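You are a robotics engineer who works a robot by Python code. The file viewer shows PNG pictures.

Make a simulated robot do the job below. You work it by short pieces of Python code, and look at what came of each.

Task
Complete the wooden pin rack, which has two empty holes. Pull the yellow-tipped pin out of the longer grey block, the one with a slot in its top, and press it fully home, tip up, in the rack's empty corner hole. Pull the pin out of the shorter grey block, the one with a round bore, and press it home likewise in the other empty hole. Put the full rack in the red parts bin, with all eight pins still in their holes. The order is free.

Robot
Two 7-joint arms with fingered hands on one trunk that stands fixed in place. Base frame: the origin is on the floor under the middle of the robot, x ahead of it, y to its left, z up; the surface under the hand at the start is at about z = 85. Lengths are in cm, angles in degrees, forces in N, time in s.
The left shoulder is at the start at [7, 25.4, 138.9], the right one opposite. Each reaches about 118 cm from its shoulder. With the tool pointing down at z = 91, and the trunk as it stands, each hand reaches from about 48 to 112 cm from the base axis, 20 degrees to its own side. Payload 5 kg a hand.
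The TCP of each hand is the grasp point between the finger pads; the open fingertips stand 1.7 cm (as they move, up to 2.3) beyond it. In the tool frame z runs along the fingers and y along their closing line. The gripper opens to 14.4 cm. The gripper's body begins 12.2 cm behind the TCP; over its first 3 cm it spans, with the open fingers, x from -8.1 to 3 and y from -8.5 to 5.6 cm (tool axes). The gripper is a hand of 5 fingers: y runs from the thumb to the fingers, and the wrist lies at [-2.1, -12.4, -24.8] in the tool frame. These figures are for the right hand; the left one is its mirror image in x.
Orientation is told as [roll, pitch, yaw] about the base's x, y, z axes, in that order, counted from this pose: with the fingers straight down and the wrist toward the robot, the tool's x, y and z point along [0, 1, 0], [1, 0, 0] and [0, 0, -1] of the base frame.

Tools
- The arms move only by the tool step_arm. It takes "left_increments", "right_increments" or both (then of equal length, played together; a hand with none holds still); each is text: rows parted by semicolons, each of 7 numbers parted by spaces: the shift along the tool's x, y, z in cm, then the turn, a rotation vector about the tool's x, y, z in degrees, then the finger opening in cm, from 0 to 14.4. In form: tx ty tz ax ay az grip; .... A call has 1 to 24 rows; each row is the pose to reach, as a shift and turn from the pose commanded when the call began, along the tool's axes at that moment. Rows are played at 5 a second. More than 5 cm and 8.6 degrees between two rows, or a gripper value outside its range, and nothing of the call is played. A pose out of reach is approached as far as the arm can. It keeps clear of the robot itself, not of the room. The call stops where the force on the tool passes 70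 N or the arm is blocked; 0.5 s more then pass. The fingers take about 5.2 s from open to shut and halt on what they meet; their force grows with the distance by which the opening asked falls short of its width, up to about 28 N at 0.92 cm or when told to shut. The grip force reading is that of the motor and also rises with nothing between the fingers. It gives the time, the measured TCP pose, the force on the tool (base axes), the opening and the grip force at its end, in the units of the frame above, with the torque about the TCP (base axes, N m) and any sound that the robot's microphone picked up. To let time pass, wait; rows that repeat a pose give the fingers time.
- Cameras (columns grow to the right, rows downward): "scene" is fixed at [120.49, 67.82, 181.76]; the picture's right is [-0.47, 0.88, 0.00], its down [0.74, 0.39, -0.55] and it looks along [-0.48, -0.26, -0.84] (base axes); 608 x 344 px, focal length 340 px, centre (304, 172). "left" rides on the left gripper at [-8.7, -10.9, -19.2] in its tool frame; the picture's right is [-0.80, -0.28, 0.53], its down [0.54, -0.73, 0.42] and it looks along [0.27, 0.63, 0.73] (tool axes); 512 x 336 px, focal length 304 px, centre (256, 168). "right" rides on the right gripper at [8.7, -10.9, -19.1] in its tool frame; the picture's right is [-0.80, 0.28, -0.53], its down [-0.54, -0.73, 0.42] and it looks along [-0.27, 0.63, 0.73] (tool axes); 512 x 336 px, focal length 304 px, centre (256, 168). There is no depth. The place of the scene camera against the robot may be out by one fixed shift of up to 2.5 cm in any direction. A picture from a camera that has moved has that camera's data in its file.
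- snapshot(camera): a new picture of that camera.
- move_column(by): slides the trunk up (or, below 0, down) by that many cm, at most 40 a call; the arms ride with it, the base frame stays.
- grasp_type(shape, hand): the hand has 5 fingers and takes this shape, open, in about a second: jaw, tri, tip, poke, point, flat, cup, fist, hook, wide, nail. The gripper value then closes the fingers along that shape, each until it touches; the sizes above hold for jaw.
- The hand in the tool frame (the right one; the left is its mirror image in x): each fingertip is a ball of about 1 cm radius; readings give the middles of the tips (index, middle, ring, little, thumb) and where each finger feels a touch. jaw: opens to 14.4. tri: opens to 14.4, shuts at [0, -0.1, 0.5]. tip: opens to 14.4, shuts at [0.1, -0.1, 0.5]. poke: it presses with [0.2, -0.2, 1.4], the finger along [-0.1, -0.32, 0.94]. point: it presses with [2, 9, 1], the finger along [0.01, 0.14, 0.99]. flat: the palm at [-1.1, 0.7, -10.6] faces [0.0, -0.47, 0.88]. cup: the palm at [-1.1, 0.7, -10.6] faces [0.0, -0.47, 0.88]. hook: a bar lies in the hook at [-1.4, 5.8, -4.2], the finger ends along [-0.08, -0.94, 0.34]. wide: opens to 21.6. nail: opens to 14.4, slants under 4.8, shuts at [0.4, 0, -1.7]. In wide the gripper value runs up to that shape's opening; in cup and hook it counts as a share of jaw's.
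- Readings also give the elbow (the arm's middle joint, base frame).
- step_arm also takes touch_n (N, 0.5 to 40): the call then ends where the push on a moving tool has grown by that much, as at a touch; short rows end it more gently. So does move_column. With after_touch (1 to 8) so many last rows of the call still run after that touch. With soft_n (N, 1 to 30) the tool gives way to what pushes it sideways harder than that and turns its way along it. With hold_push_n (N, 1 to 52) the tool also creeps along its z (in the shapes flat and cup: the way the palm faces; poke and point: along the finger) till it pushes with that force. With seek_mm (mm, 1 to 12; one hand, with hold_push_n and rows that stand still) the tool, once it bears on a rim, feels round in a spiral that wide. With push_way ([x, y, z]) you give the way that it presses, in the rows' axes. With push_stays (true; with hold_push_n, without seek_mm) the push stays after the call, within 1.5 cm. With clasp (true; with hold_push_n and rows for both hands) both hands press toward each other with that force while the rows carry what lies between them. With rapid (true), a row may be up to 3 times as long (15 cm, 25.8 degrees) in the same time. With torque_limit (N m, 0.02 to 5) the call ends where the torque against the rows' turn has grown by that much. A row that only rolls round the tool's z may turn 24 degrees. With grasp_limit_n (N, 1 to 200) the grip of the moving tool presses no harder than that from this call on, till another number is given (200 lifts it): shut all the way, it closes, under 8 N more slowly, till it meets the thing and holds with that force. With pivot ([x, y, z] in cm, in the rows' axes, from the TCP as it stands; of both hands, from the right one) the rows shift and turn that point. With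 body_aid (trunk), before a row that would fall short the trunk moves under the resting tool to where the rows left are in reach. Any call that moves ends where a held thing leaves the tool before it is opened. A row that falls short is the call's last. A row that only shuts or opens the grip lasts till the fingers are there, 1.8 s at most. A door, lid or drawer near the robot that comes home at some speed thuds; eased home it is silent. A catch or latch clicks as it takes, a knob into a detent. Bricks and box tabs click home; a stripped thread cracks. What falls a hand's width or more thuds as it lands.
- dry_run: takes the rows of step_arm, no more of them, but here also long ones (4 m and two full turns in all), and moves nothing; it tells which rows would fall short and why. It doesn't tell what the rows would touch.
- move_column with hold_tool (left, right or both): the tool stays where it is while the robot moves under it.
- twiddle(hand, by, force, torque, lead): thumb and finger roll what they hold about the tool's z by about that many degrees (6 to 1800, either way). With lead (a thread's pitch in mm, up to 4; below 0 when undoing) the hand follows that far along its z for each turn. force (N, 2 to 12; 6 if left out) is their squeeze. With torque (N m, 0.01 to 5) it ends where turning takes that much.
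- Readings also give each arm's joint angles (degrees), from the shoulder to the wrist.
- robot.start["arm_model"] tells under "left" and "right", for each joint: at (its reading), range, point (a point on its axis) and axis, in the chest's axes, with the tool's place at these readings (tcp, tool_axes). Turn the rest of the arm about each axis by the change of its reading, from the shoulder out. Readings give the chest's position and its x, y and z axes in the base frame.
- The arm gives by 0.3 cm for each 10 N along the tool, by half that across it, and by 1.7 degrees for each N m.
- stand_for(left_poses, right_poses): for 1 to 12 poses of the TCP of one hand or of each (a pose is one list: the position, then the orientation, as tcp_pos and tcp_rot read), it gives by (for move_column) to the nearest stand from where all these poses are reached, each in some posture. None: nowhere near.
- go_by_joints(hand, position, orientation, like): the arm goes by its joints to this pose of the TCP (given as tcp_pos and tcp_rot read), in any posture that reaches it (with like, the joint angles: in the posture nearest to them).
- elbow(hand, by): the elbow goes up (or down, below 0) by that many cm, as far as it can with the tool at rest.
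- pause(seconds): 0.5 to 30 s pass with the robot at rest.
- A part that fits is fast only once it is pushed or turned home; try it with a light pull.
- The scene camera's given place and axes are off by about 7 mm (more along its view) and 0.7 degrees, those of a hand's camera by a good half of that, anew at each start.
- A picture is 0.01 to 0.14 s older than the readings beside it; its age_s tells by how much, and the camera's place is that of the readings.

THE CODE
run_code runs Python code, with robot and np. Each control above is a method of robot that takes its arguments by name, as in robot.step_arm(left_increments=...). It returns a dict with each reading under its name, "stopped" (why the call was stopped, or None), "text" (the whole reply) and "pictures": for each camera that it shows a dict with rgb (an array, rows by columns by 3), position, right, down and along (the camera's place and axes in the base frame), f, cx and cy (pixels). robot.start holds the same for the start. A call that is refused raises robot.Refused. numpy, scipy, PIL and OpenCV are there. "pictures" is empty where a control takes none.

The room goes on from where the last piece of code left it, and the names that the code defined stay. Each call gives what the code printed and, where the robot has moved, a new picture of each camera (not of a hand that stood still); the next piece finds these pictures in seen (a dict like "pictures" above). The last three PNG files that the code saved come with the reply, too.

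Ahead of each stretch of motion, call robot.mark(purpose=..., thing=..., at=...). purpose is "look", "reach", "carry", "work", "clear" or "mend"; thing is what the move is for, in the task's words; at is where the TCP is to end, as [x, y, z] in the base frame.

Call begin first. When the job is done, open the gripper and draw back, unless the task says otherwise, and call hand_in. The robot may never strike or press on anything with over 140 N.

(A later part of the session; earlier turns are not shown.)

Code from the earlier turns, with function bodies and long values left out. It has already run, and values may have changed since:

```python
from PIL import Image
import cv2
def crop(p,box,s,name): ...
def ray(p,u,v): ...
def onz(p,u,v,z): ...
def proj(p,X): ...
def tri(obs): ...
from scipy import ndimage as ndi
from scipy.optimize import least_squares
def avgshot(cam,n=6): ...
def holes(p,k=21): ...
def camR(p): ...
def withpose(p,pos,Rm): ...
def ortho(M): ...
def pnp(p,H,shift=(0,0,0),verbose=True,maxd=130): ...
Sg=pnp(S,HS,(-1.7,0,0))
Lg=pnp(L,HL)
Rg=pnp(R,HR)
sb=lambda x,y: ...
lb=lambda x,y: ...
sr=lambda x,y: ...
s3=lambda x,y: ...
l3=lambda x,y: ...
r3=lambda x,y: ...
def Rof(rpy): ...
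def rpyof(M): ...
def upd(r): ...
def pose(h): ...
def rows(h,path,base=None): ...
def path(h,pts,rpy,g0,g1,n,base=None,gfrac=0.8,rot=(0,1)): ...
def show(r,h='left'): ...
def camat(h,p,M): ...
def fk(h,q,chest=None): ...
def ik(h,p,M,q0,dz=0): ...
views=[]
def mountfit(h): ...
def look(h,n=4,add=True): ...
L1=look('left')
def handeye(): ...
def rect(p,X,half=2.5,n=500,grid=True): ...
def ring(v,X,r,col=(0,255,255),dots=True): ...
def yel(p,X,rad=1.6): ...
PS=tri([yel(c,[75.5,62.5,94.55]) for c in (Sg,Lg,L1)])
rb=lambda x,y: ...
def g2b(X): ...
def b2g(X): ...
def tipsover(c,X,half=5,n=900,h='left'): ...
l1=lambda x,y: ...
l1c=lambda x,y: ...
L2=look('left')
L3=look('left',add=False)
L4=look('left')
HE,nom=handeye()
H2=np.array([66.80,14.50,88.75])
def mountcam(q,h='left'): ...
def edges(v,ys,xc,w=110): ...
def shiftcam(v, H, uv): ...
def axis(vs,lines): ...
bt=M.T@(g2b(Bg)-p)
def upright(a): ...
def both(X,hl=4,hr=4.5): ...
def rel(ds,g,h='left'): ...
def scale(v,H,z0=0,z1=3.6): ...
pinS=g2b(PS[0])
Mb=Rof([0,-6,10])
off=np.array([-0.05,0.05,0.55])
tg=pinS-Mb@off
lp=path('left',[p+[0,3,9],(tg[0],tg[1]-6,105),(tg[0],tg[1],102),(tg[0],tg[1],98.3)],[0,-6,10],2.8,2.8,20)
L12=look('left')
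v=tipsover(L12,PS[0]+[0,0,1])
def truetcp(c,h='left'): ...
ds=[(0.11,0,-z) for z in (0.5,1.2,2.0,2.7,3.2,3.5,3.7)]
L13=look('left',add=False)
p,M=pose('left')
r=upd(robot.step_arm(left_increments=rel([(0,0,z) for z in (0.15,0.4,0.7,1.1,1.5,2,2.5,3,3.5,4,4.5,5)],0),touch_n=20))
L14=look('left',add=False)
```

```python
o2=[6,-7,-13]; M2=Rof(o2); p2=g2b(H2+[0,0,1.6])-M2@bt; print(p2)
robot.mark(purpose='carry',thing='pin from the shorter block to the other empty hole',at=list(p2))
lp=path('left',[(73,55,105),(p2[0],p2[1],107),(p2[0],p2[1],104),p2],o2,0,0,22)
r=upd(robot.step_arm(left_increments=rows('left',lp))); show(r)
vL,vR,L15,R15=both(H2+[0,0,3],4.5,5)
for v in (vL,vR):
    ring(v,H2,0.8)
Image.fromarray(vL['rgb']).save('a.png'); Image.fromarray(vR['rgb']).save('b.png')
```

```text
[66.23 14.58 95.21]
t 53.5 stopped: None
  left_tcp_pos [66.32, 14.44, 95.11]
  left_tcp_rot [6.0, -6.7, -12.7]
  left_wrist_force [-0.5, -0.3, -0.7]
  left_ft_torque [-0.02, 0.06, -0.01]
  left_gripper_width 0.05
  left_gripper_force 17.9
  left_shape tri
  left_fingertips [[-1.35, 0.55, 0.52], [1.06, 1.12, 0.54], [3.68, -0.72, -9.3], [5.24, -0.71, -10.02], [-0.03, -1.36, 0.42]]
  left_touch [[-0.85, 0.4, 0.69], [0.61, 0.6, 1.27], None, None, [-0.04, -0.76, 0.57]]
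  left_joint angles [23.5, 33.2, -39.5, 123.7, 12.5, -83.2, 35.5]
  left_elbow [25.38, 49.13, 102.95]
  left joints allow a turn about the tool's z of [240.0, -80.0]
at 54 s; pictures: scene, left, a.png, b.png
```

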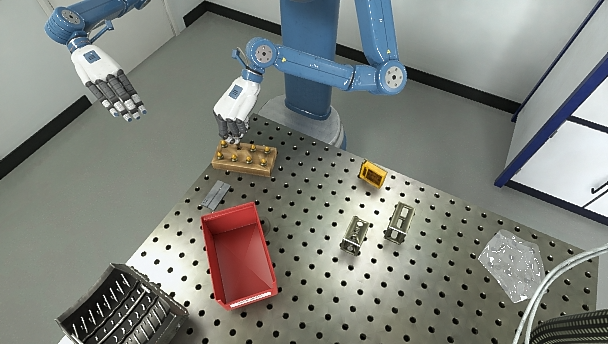

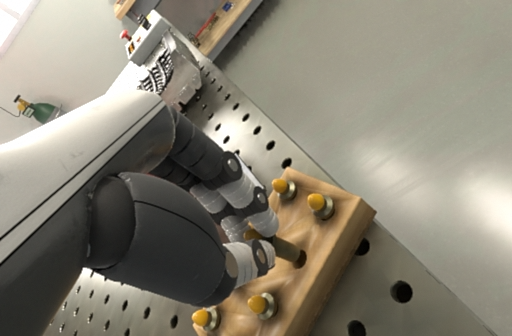

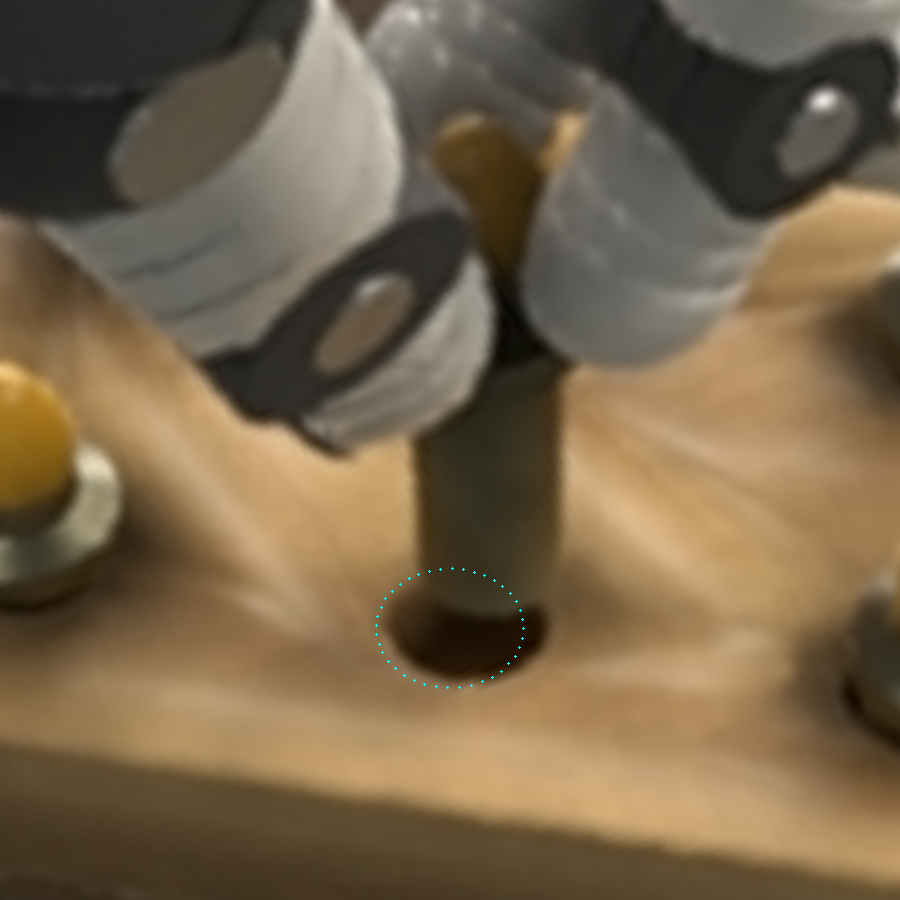

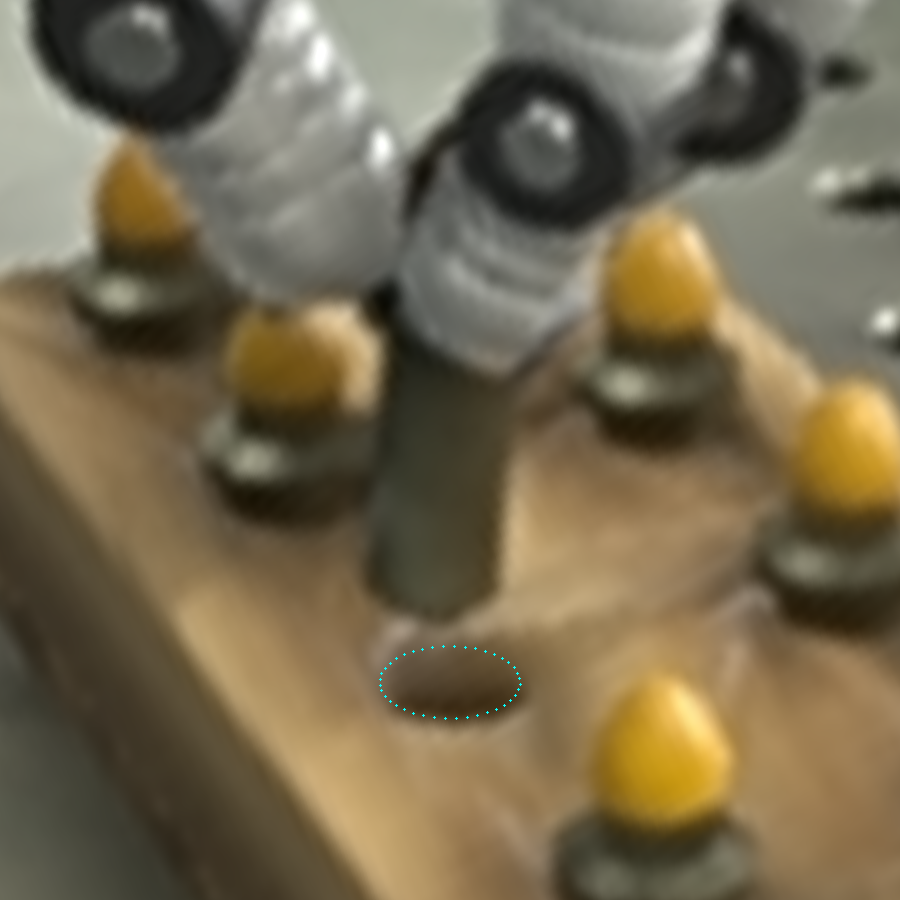

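```python
wL=shiftcam(vL,H2,(466,625)); wR=shiftcam(vR,H2,(452,688))
a,at=axis([wL,wR],[[(485,115),(489,540)],[(449,380),(432.5,570)]])
print(a,np.degrees(np.arccos(a[2])))
for z in (89.9,90.1,90.3,90.5): print(z,at(z),proj(wL,at(z)),proj(wR,at(z)))
p,M=L15['tcp'],L15['M']; bt2=M.T@(g2b(at(90.2))-p); print(bt,bt2)
M1=upright(a)@M; p1=g2b(H2+[0,0,0.45])-M1@bt2; print(p1,rpyof(M1))
r=upd(robot.step_arm(left_increments=rows('left',path('left',[p1],rpyof(M1),0,0,4,base=(p,M)),base=(p,M)))); show(r)
vL,vR,L16,R16=both(H2+[0,0,2.5])
for v in (vL,vR): ring(v,H2,0.8)
Image.fromarray(vL['rgb']).save('a.png'); Image.fromarray(vR['rgb']).save('b.png')
```

```text
[0.09 0.07 0.99] 6.234737350329541
89.9 [66.49 14.06 89.9 ] [489.54 597.28] [428.03 621.46]
90.1 [66.51 14.07 90.1 ] [489.41 584.04] [429.43 605.34]
90.3 [66.52 14.09 90.3 ] [489.29 570.67] [430.84 589.17]
90.5 [66.54 14.1  90.5 ] [489.16 557.16] [432.24 572.94]
[-0.61 -0.52  4.76] [-0.97 -0.8   4.74]
[66.18 14.54 94.14] [ 10.96 -10.63 -13.52]
t 54.7 stopped: None
  left_tcp_pos [66.18, 14.53, 94.05]
  left_tcp_rot [10.9, -10.8, -13.4]
  left_wrist_force [0.0, -0.4, -0.8]
  left_ft_torque [-0.01, -0.02, 0.0]
  left_gripper_width 0.06
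  left_gripper_force 17.9
  left_shape tri
  left_fingertips [[-1.42, 0.76, 0.47], [1.16, 1.03, 0.61], [3.68, -0.72, -9.3], [5.24, -0.71, -10.02], [-0.14, -1.37, 0.44]]
  left_touch [[-0.78, 0.42, 0.7], [0.55, 0.56, 1.19], None, None, [-0.12, -0.77, 0.58]]
  left_joint angles [21.7, 33.3, -42.5, 124.5, 3.6, -81.3, 36.1]
  left_elbow [24.04, 49.41, 102.25]
  left joints allow a turn about the tool's z of [250.0, -90.0]
at 55 s; pictures: scene, left, a.png, b.png
```

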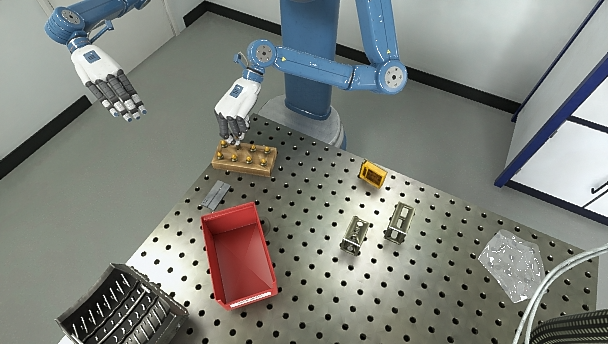

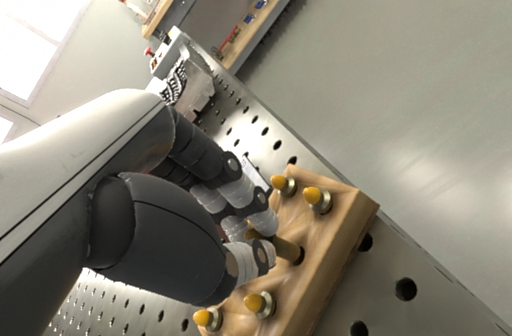

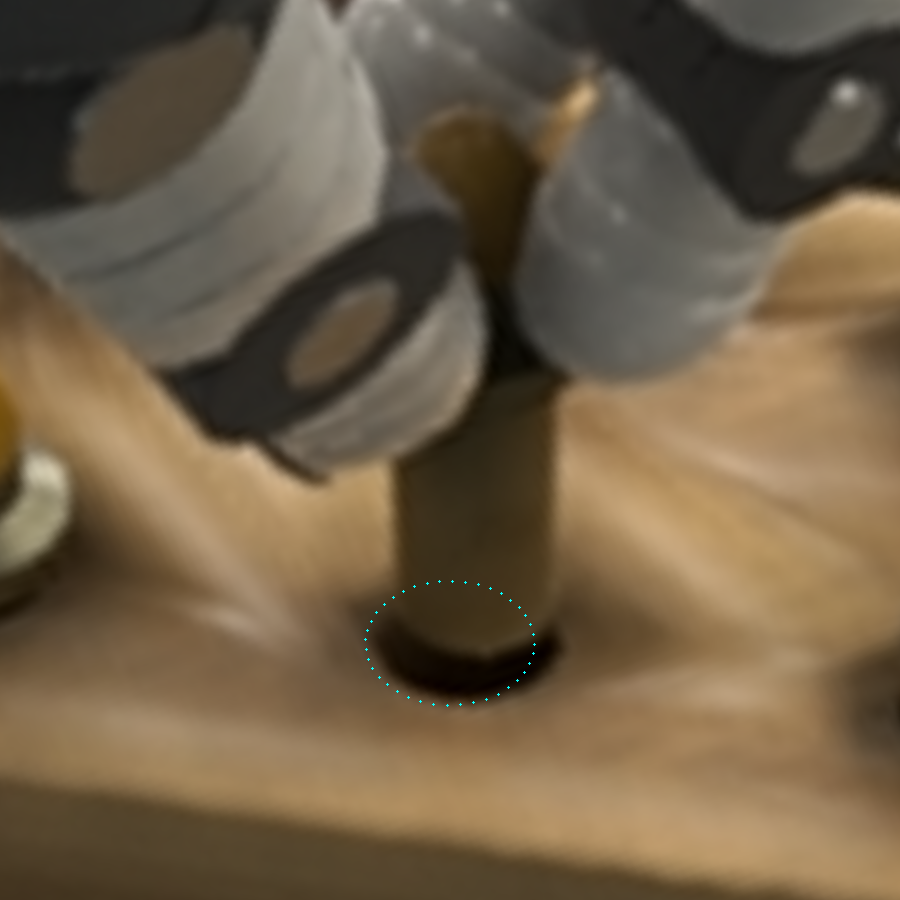

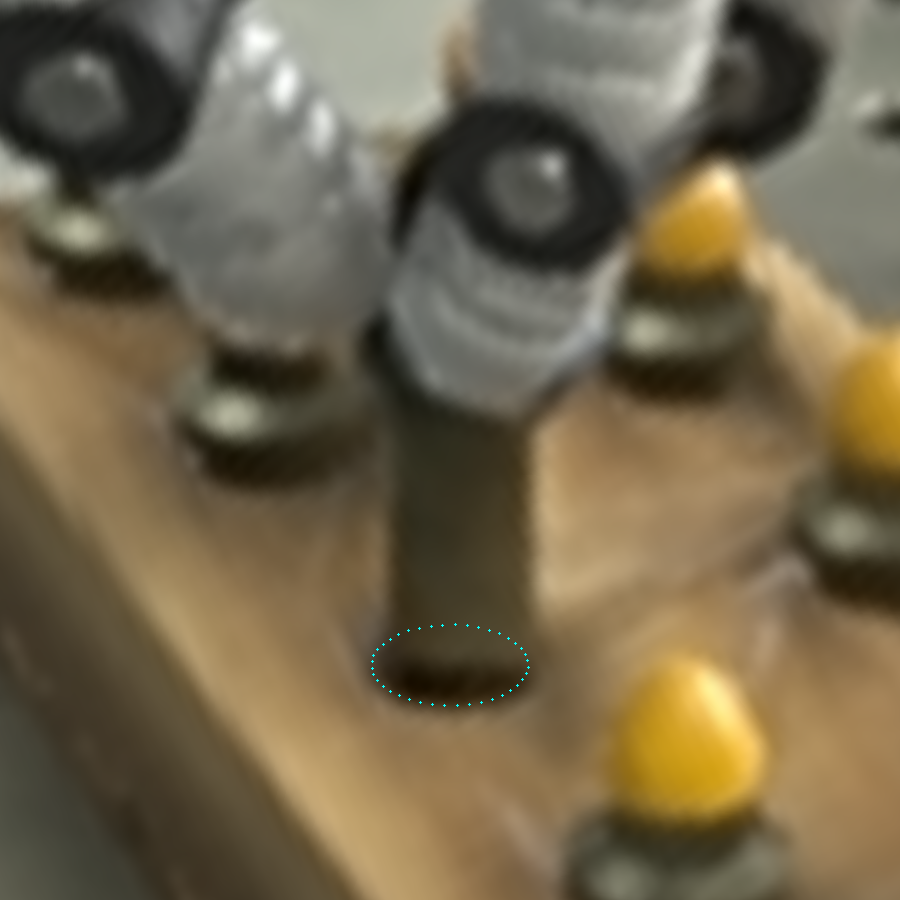

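```python
p,M=pose('left')
robot.mark(purpose='work',thing='press the pin home in the other empty hole',at=list(p+[0,0,-3.4]))
ds=[(-0.06,0.05,-z) for z in (0.2,0.4,0.6,0.85,1.2,1.6,2.0,2.4,2.75,3.0,3.2)]
r=upd(robot.step_arm(left_increments=rel(ds,0),touch_n=5)); print(r['stopped'],r['left_tcp_pos'])
if r['left_tcp_pos'][2]<91.3:
    r=upd(robot.step_arm(left_increments=rel([(-0.1,0.03,-0.1)]+[(-0.2,0.05,-0.15)]*8,0),hold_push_n=30,push_way=list(M.T@[0,0,-1.]),grasp_limit_n=22)); show(r)
vL,vR,L17,R17=both(H2+[0,0,1.5]); Image.fromarray(vL['rgb']).save('a.png'); Image.fromarray(vR['rgb']).save('b.png')
```

```text
None [66.1, 14.65, 91.02]
t 59.2 stopped: None
  left_tcp_pos [65.93, 14.51, 90.49]
  left_tcp_rot [10.2, -11.8, -13.6]
  left_wrist_force [-10.1, 2.1, 29.5]
  left_mean force [-8.13, 0.14, 27.3]
  left_ft_torque [-0.46, -0.12, 0.03]
  left_gripper_width 0.0
  left_gripper_force 22.2
  left_shape tri
  left_fingertips [[-1.18, 0.64, 0.52], [1.41, -0.74, -0.23], [3.68, -0.72, -9.3], [5.24, -0.71, -10.02], [-0.32, -0.38, 0.08]]
  left_touch [None, [0.59, 1.5, -0.52], None, None, None]
  left_joint angles [18.4, 33.5, -43.0, 121.9, 0.6, -75.5, 37.3]
  left_elbow [22.24, 49.31, 101.62]
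  left joints allow a turn about the tool's z of [250.0, -90.0]
at 59 s; pictures: scene, left, a.png, b.png
```

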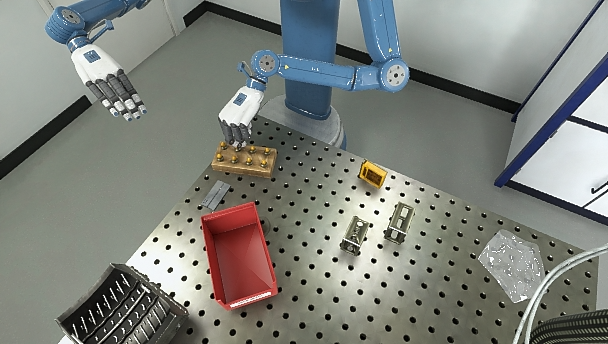

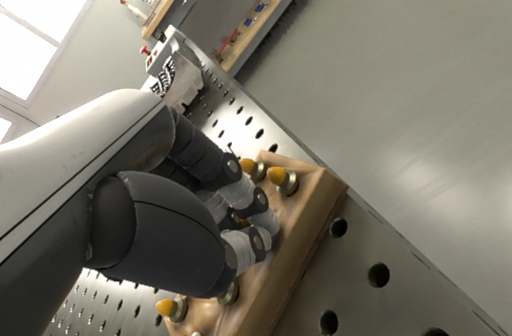

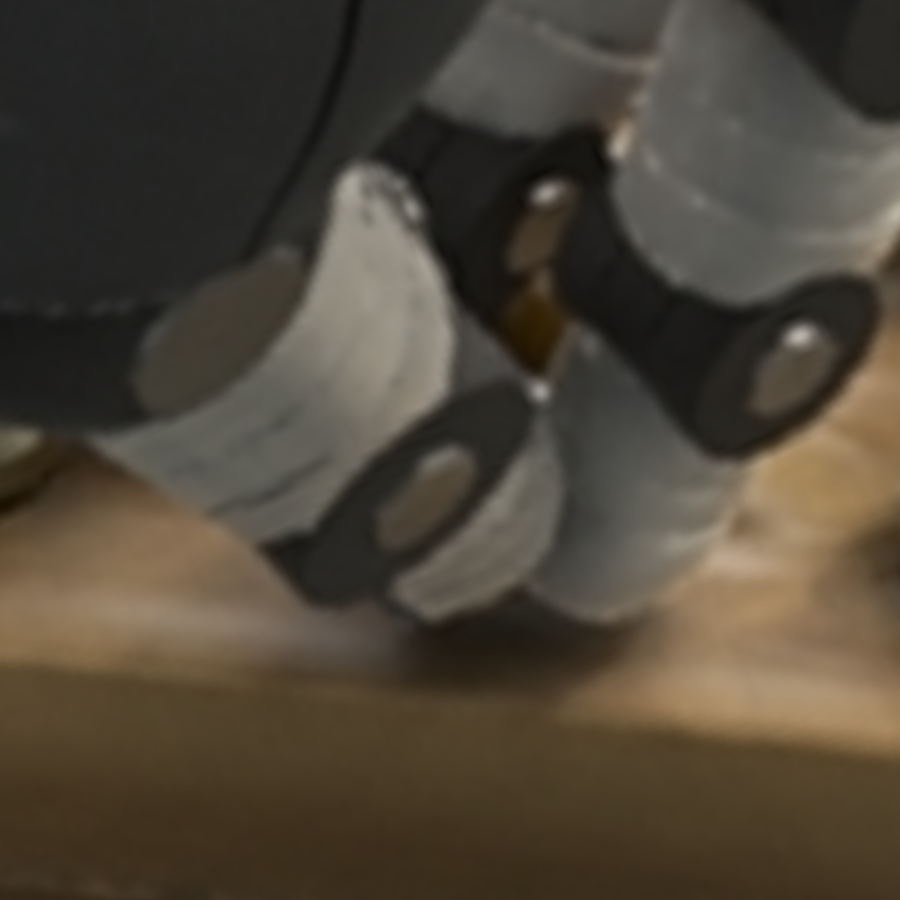

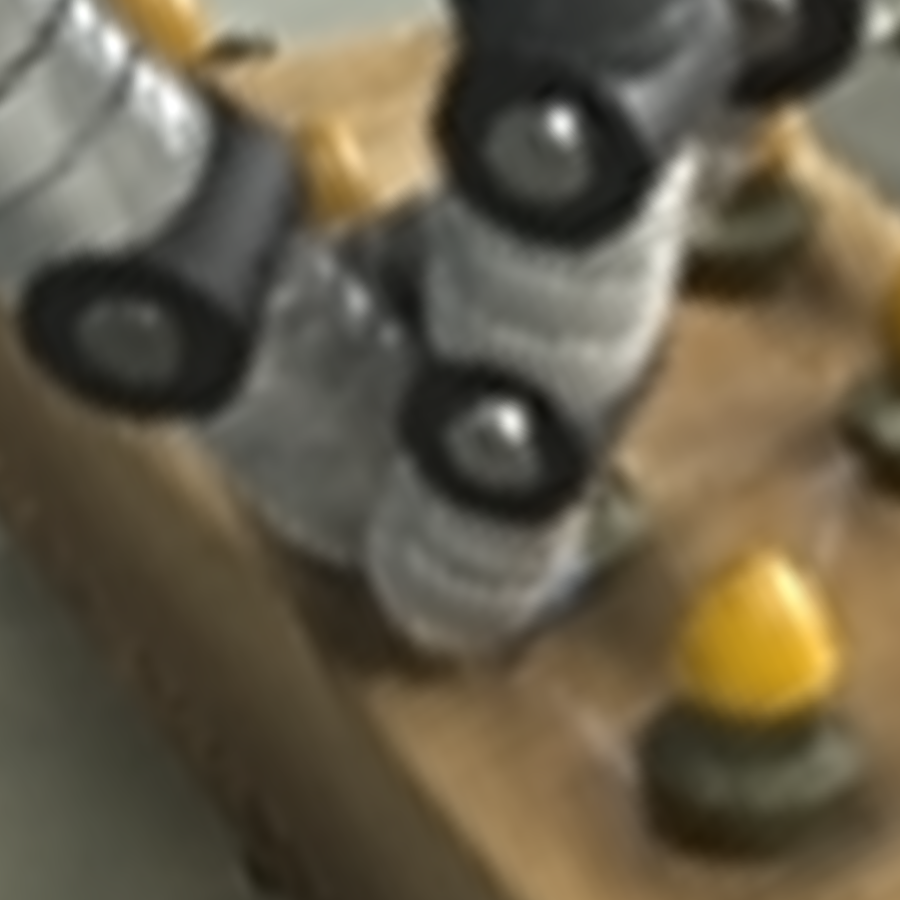

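```python
p,M=pose('left')
robot.mark(purpose='clear',thing='pin in the other empty hole',at=list(p+[-0.6,0,5.5]))
ds=[(-0.1,0,0.5),(-0.25,0,1.1),(-0.4,0,1.8),(-0.5,0,2.6),(-0.6,0,3.6),(-0.6,0,4.8),(-0.6,0,6),(-0.6,0,7)]
r=upd(robot.step_arm(left_increments=rel(ds,0))); show(r)
vL,vR,L18,R18=both(H2+[1.5,2,1.5],10,10); Image.fromarray(vL['rgb']).save('a.png'); Image.fromarray(vR['rgb']).save('b.png')
S18=withpose(avgshot('scene',6),Sg['position'],camR(Sg)); crop(S18,(195,120,295,200),10,'c.png')
```

```text
t 60.7 stopped: stopped in row 6 (left hand): the held thing left the tool; the commanded pose is now the measured one
  left_tcp_pos [65.44, 14.62, 93.03]
  left_tcp_rot [11.1, -10.7, -13.6]
  left_wrist_force [0.0, 0.0, 0.6]
  left_ft_torque [0.04, 0.02, 0.02]
  left_gripper_width 0.0
  left_gripper_force 19.1
  left_shape tri
  left_fingertips [[-1.44, 0.72, 0.56], [1.44, -0.63, -0.14], [3.68, -0.72, -9.3], [5.24, -0.71, -10.02], [-0.3, -0.3, 0.1]]
  left_joint angles [19.9, 33.3, -42.3, 124.7, 2.4, -80.3, 35.8]
  left_elbow [23.17, 49.0, 101.68]
  left joints allow a turn about the tool's z of [250.0, -90.0]
  stopped in row 6 (left hand) the held thing left the tool; the commanded pose is now the measured one
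at 61 s; pictures: scene, left, a.png, b.png, c.png
```

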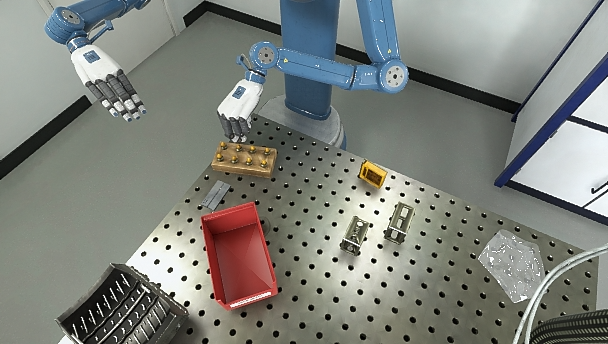

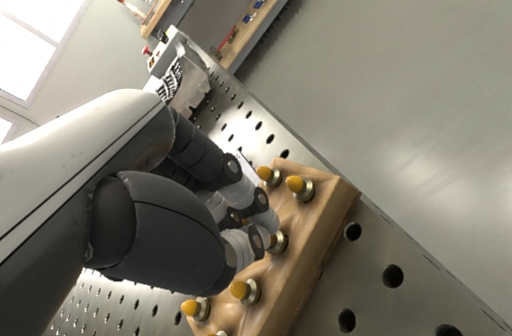

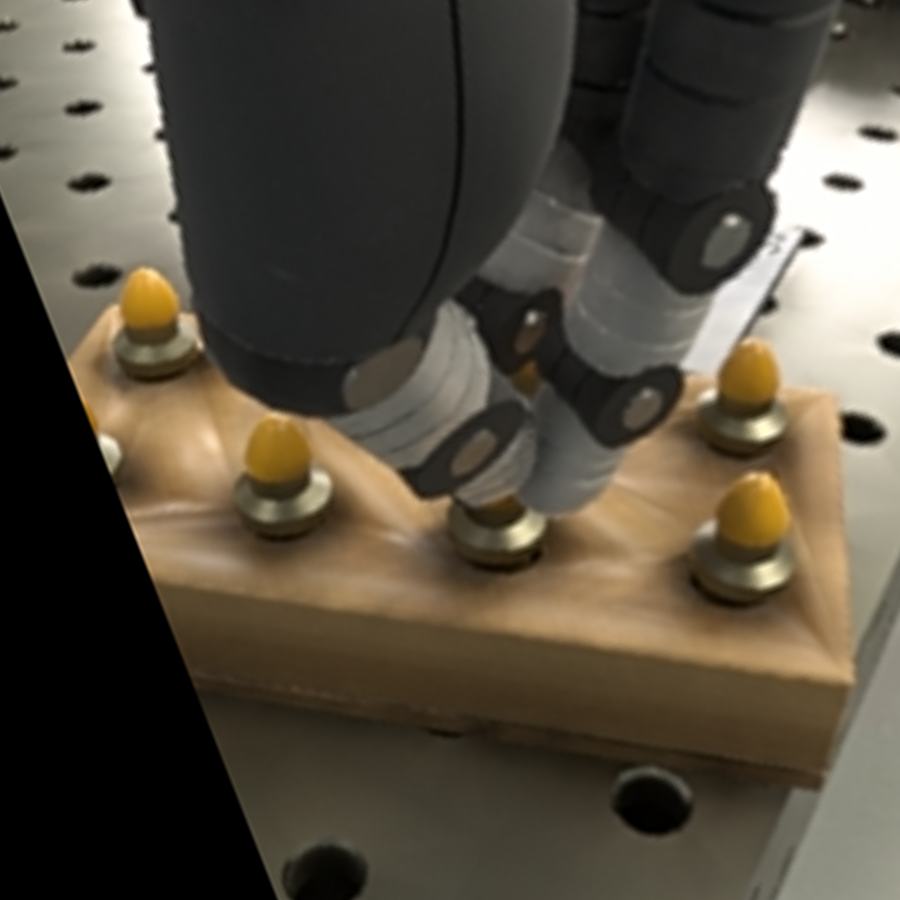

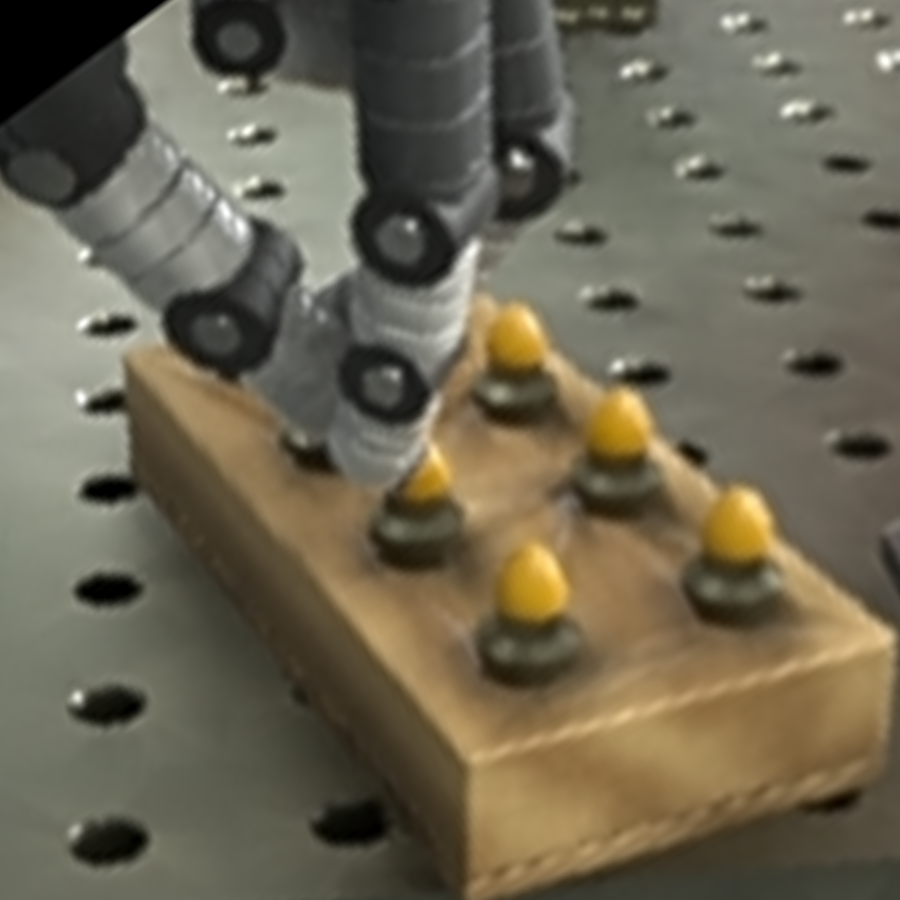

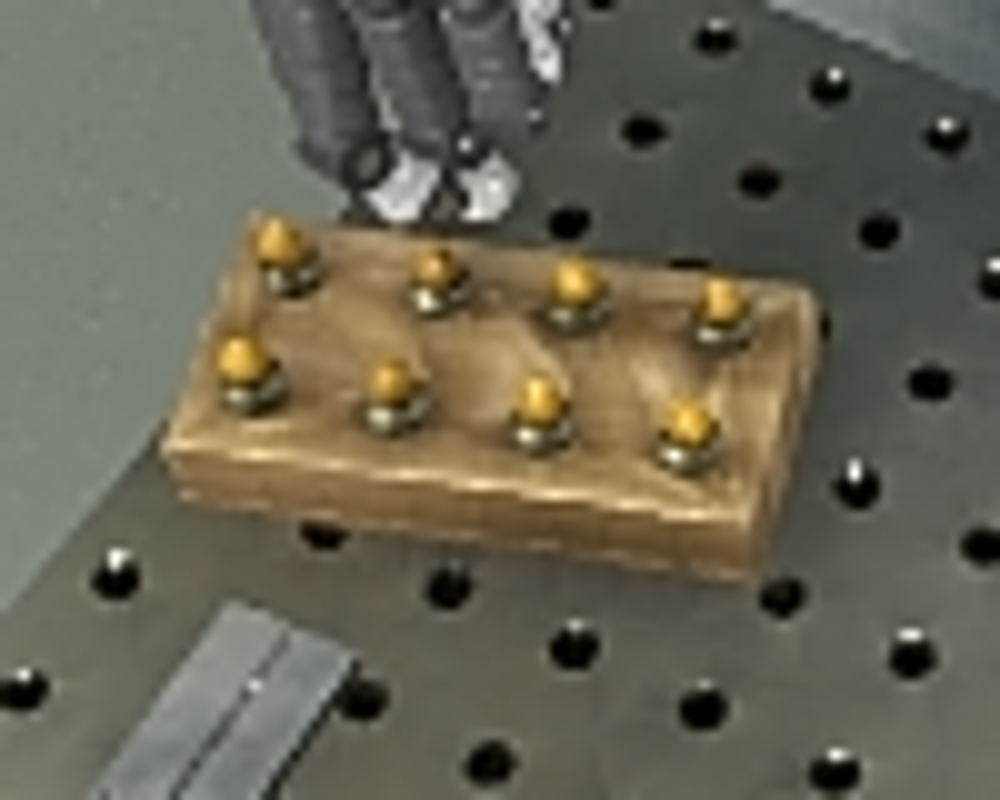

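```python
def yel2(p,X,rad=1.25,show=None):
    v=rect(p,X,rad,160); a=v['rgb'].astype(float); s=(a[...,0]-a[...,2])/(a[...,0]+25)
    m=s>0.6*1.0
    lab,n=ndi.label(m); m=ndi.binary_fill_holes(lab==np.argmax(np.bincount(lab.ravel())[1:])+1)
    h=cv2.convexHull(np.argwhere(m)[:,::-1].astype(np.int32)); mm=np.zeros(m.shape,np.uint8); cv2.fillConvexPoly(mm,h,1)
    ys,xs=np.nonzero(mm); o,d=ray(v,xs.mean()+.5,ys.mean()+.5); u=proj(p,o+d*30)
    if show is not None: cv2.polylines(v['rgb'],[h],True,(0,0,255)); show.append(v['rgb'])
    return (p,u[0],u[1])
S18=withpose(avgshot('scene',8),Sg['position'],camR(Sg))
sc={(0,0):(279,240),(1,0):(436,265),(2,0):(575,281),(3,0):(722,299),(0,1):(241,358),(1,1):(392,380),(2,1):(540,398),(3,1):(690,421)}
Y={k:onz(S18,195+x/10,120+y/10,90.58) for k,(x,y) in sc.items()}
def fitrack(Y,keys):
    def f(x):
        u=np.array([np.cos(x[2]),np.sin(x[2])]); v=np.array([u[1],-u[0]])
        return np.concatenate([x[:2]+5*(k[0]-1.5)*u+5*(k[1]-.5)*v-Y[k][:2] for k in keys])
    r=least_squares(f,[69,18,1.87]); return r.x,r.fun
old=[(2,0),(3,0),(0,1),(1,1),(2,1),(3,1)]
xr,res=fitrack(Y,old); print(xr[:2],np.degrees(xr[2]),res)
u_=np.array([np.cos(xr[2]),np.sin(xr[2]),0]); v_=np.array([u_[1],-u_[0],0]); Cr=np.array([xr[0],xr[1],88.75])
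Hn={(i,j):Cr+5*(i-1.5)*u_+5*(j-.5)*v_ for i in range(4) for j in range(2)}
ims=[]
for c in (R18,L18):
  for k in ((0,0),(1,0),(0,1),(1,1) if c is R18 else (2,0)):
    v=rect(c,Hn[k]+[0,0,1.3],2.0,440); v['rgb']=(255*(v['rgb']/255.)**0.7).astype(np.uint8); ring(v,Hn[k],0.8); ring(v,Hn[k]+[0,0,0.7],1.07,(255,0,255)); scale(v,Hn[k]); ims.append(v['rgb'])
Image.fromarray(np.vstack([np.hstack(ims[:4]),np.hstack(ims[4:])])).save('a.png')
```

```text
[68.98 18.  ] 108.95888145175122 [-0.05  0.01  0.03  0.   -0.02  0.12 -0.01 -0.05  0.06 -0.   -0.01 -0.09]
at 61 s; pictures: a.png
```

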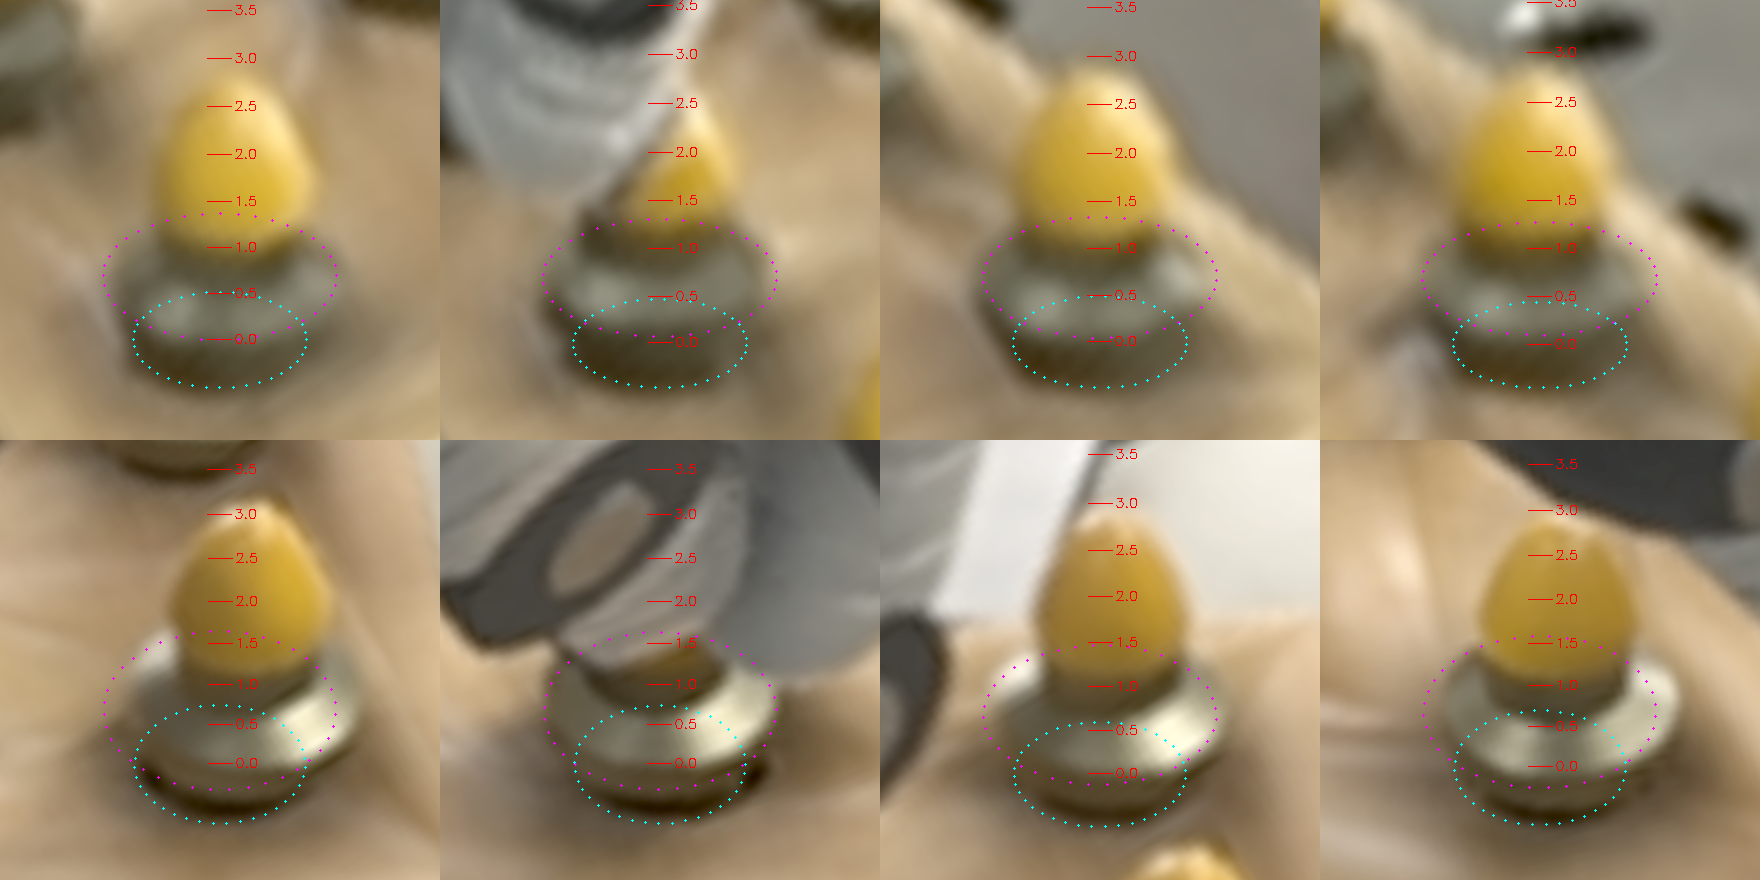

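```python
def ortho_top(p,z,c=(99,37),half=16,n=960,ang=46.3):
    b=np.array([np.cos(np.radians(ang)),np.sin(np.radians(ang)),0]); l=np.array([b[1],-b[0],0])
    s=(np.arange(n)+.5)/n*2*half-half; A,B=np.meshgrid(s,s)
    U=proj(p,np.array([*c,z])+A[...,None]*l-B[...,None]*b).astype(np.float32)-.5
    im=np.clip(cv2.remap(np.asarray(p['rgb'],np.float32),U[...,0],U[...,1],cv2.INTER_CUBIC),0,255).astype(np.uint8)
    return im
def gridon(im,half=16):
    n=im.shape[0]
    for i in range(-half,half+1):
        for j in range(-half,half+1):
            cv2.circle(im,(int(n/2+i*n/2/half),int(n/2+j*n/2/half)),2 if i%5==0 and j%5==0 else 0,(0,255,255),-1)
    return im[:,180:780]
Image.fromarray(np.hstack([gridon(ortho_top(c,97.5)) for c in (Sg,Rg,Lg)])).save('a.png')
Image.fromarray(np.hstack([gridon(ortho_top(c,85.2)) for c in (Sg,Rg,Lg)])).save('b.png')
crop(Rg,(0,30,160,220),6,'c.png')
```

```text
at 61 s; pictures: a.png, b.png, c.png
```

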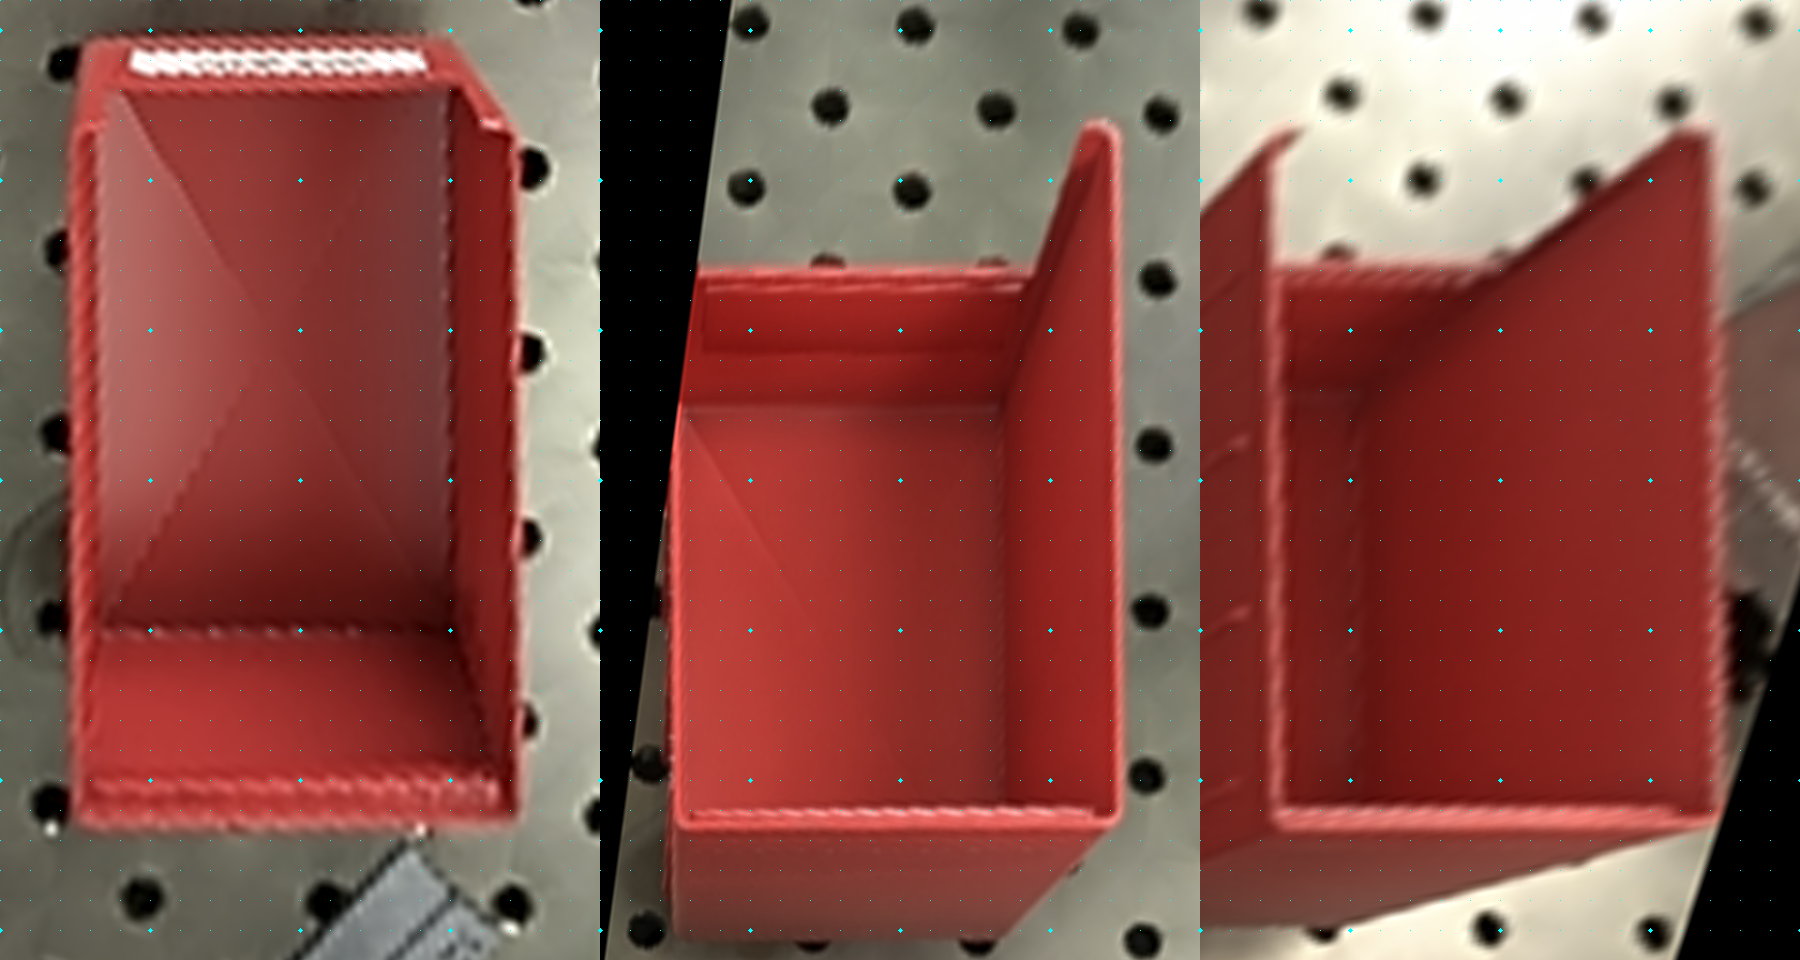

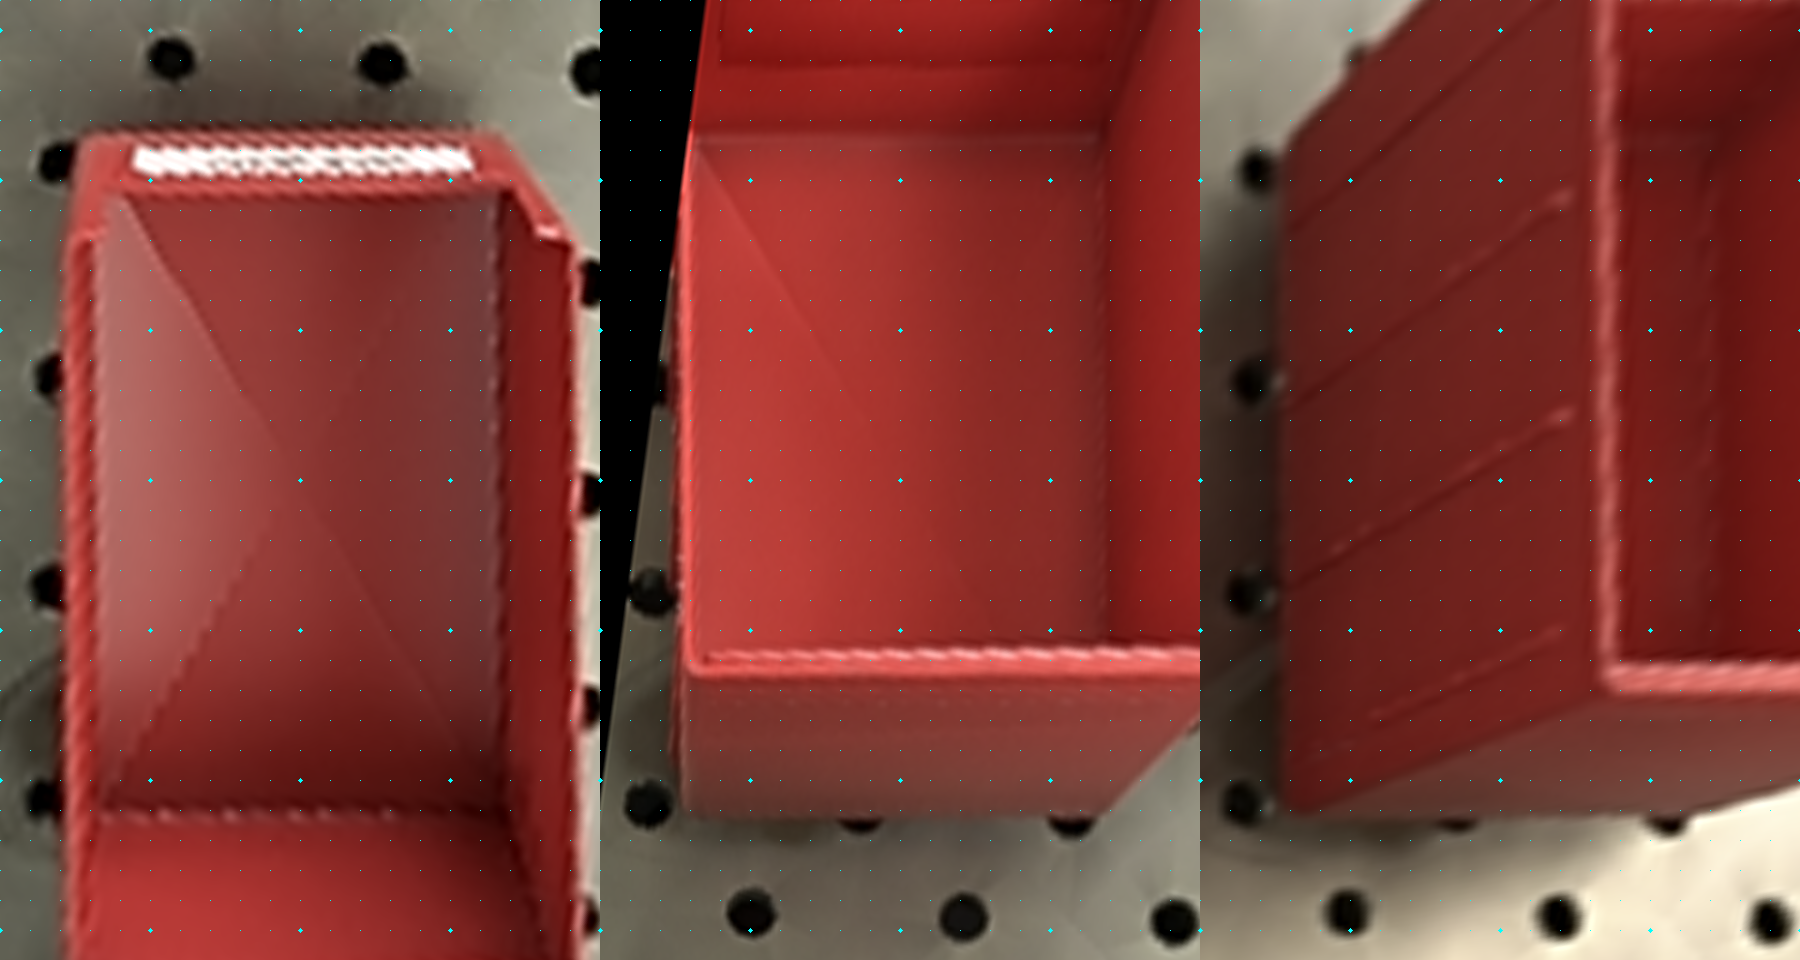

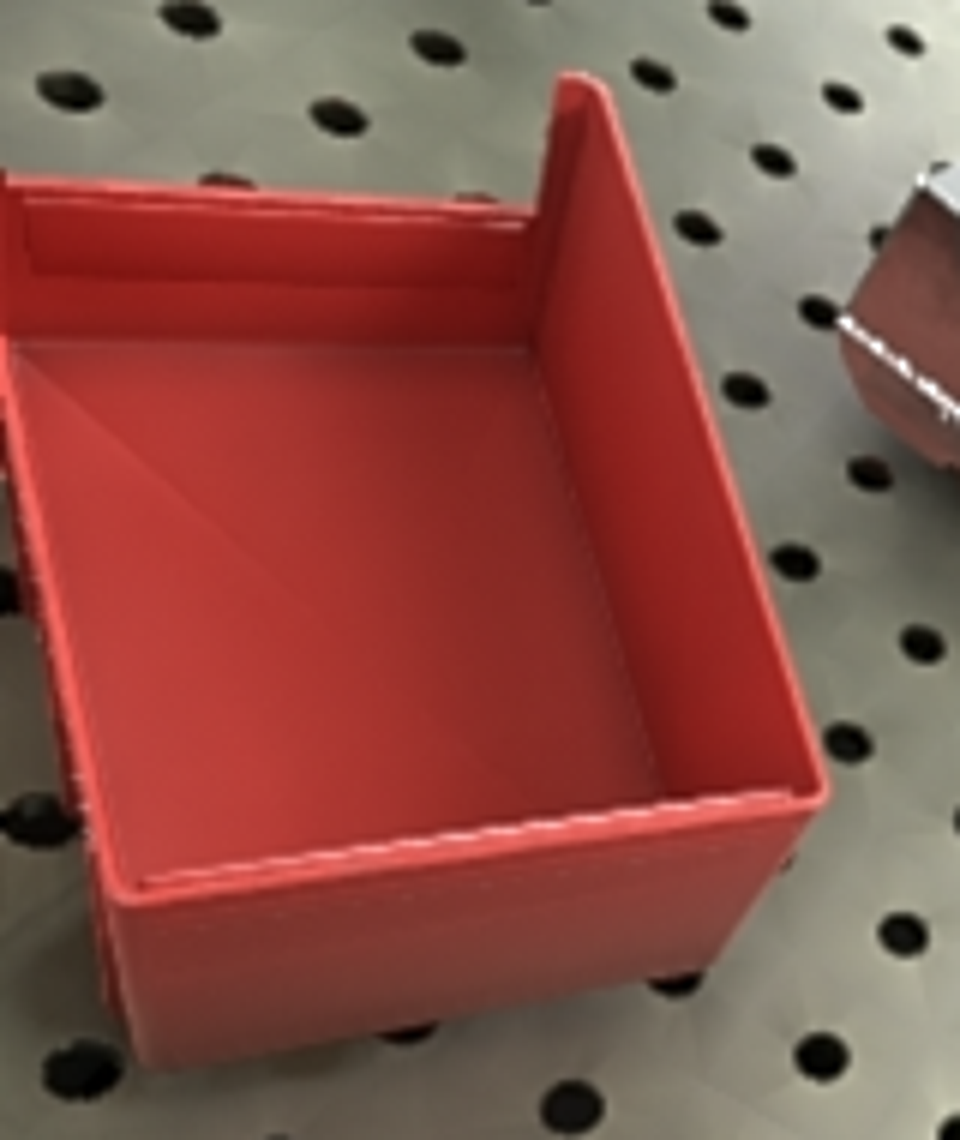

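```python
yawA=np.degrees(xr[2])-45+HE[3]; Cb=g2b(Cr); print(yawA,Cb)
p,M=pose('left')
lp=path('left',[p+[0,0,5.5],(Cb[0],Cb[1],98.5),(Cb[0],Cb[1],97)],[0,0,yawA],0,14.4,20,gfrac=1,rot=(0.08,1))
lp=[(a,b,max(0,(i-3))*14.4/16) for i,(a,b,g) in enumerate(lp)]
d=robot.dry_run(left_increments=rows('left',lp)); print(d['text'])
if d['text'].startswith('every'):
    robot.mark(purpose='reach',thing='full pin rack',at=[Cb[0],Cb[1],90.7])
    r=upd(robot.step_arm(left_increments=rows('left',lp))); print(r['stopped'])
    r=upd(robot.grasp_type(shape='tip',hand='left')); show(r)
```

```text
63.818254703314295 [68.46 17.95 88.78]
every row is in reach
left fingertips at the last pose, as now bent (base frame): [[70.0, 18.0, 96.3], [66.9, 18.1, 97.1], [64.8, 19.0, 106.2], [63.4, 19.7, 107.0], [68.5, 17.7, 96.8]]
None
t 66.5 stopped: None
  left_tcp_pos [68.3, 18.03, 97.04]
  left_tcp_rot [-0.3, 0.4, 63.6]
  left_wrist_force [0.5, -0.1, -0.5]
  left_ft_torque [-0.02, -0.01, -0.01]
  left_gripper_width 13.15
  left_gripper_force 0.1
  left_shape tip
  left_fingertips [[-0.14, 8.22, 0.38], [1.32, -0.42, -5.87], [3.48, -1.03, -7.78], [5.08, -1.17, -8.8], [0.06, -8.26, 0.25]]
  left_joint angles [20.7, -8.1, -15.6, 108.4, -42.9, -115.4, 56.7]
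  left_elbow [26.25, 18.15, 96.93]
at 67 s; pictures: scene, left
```

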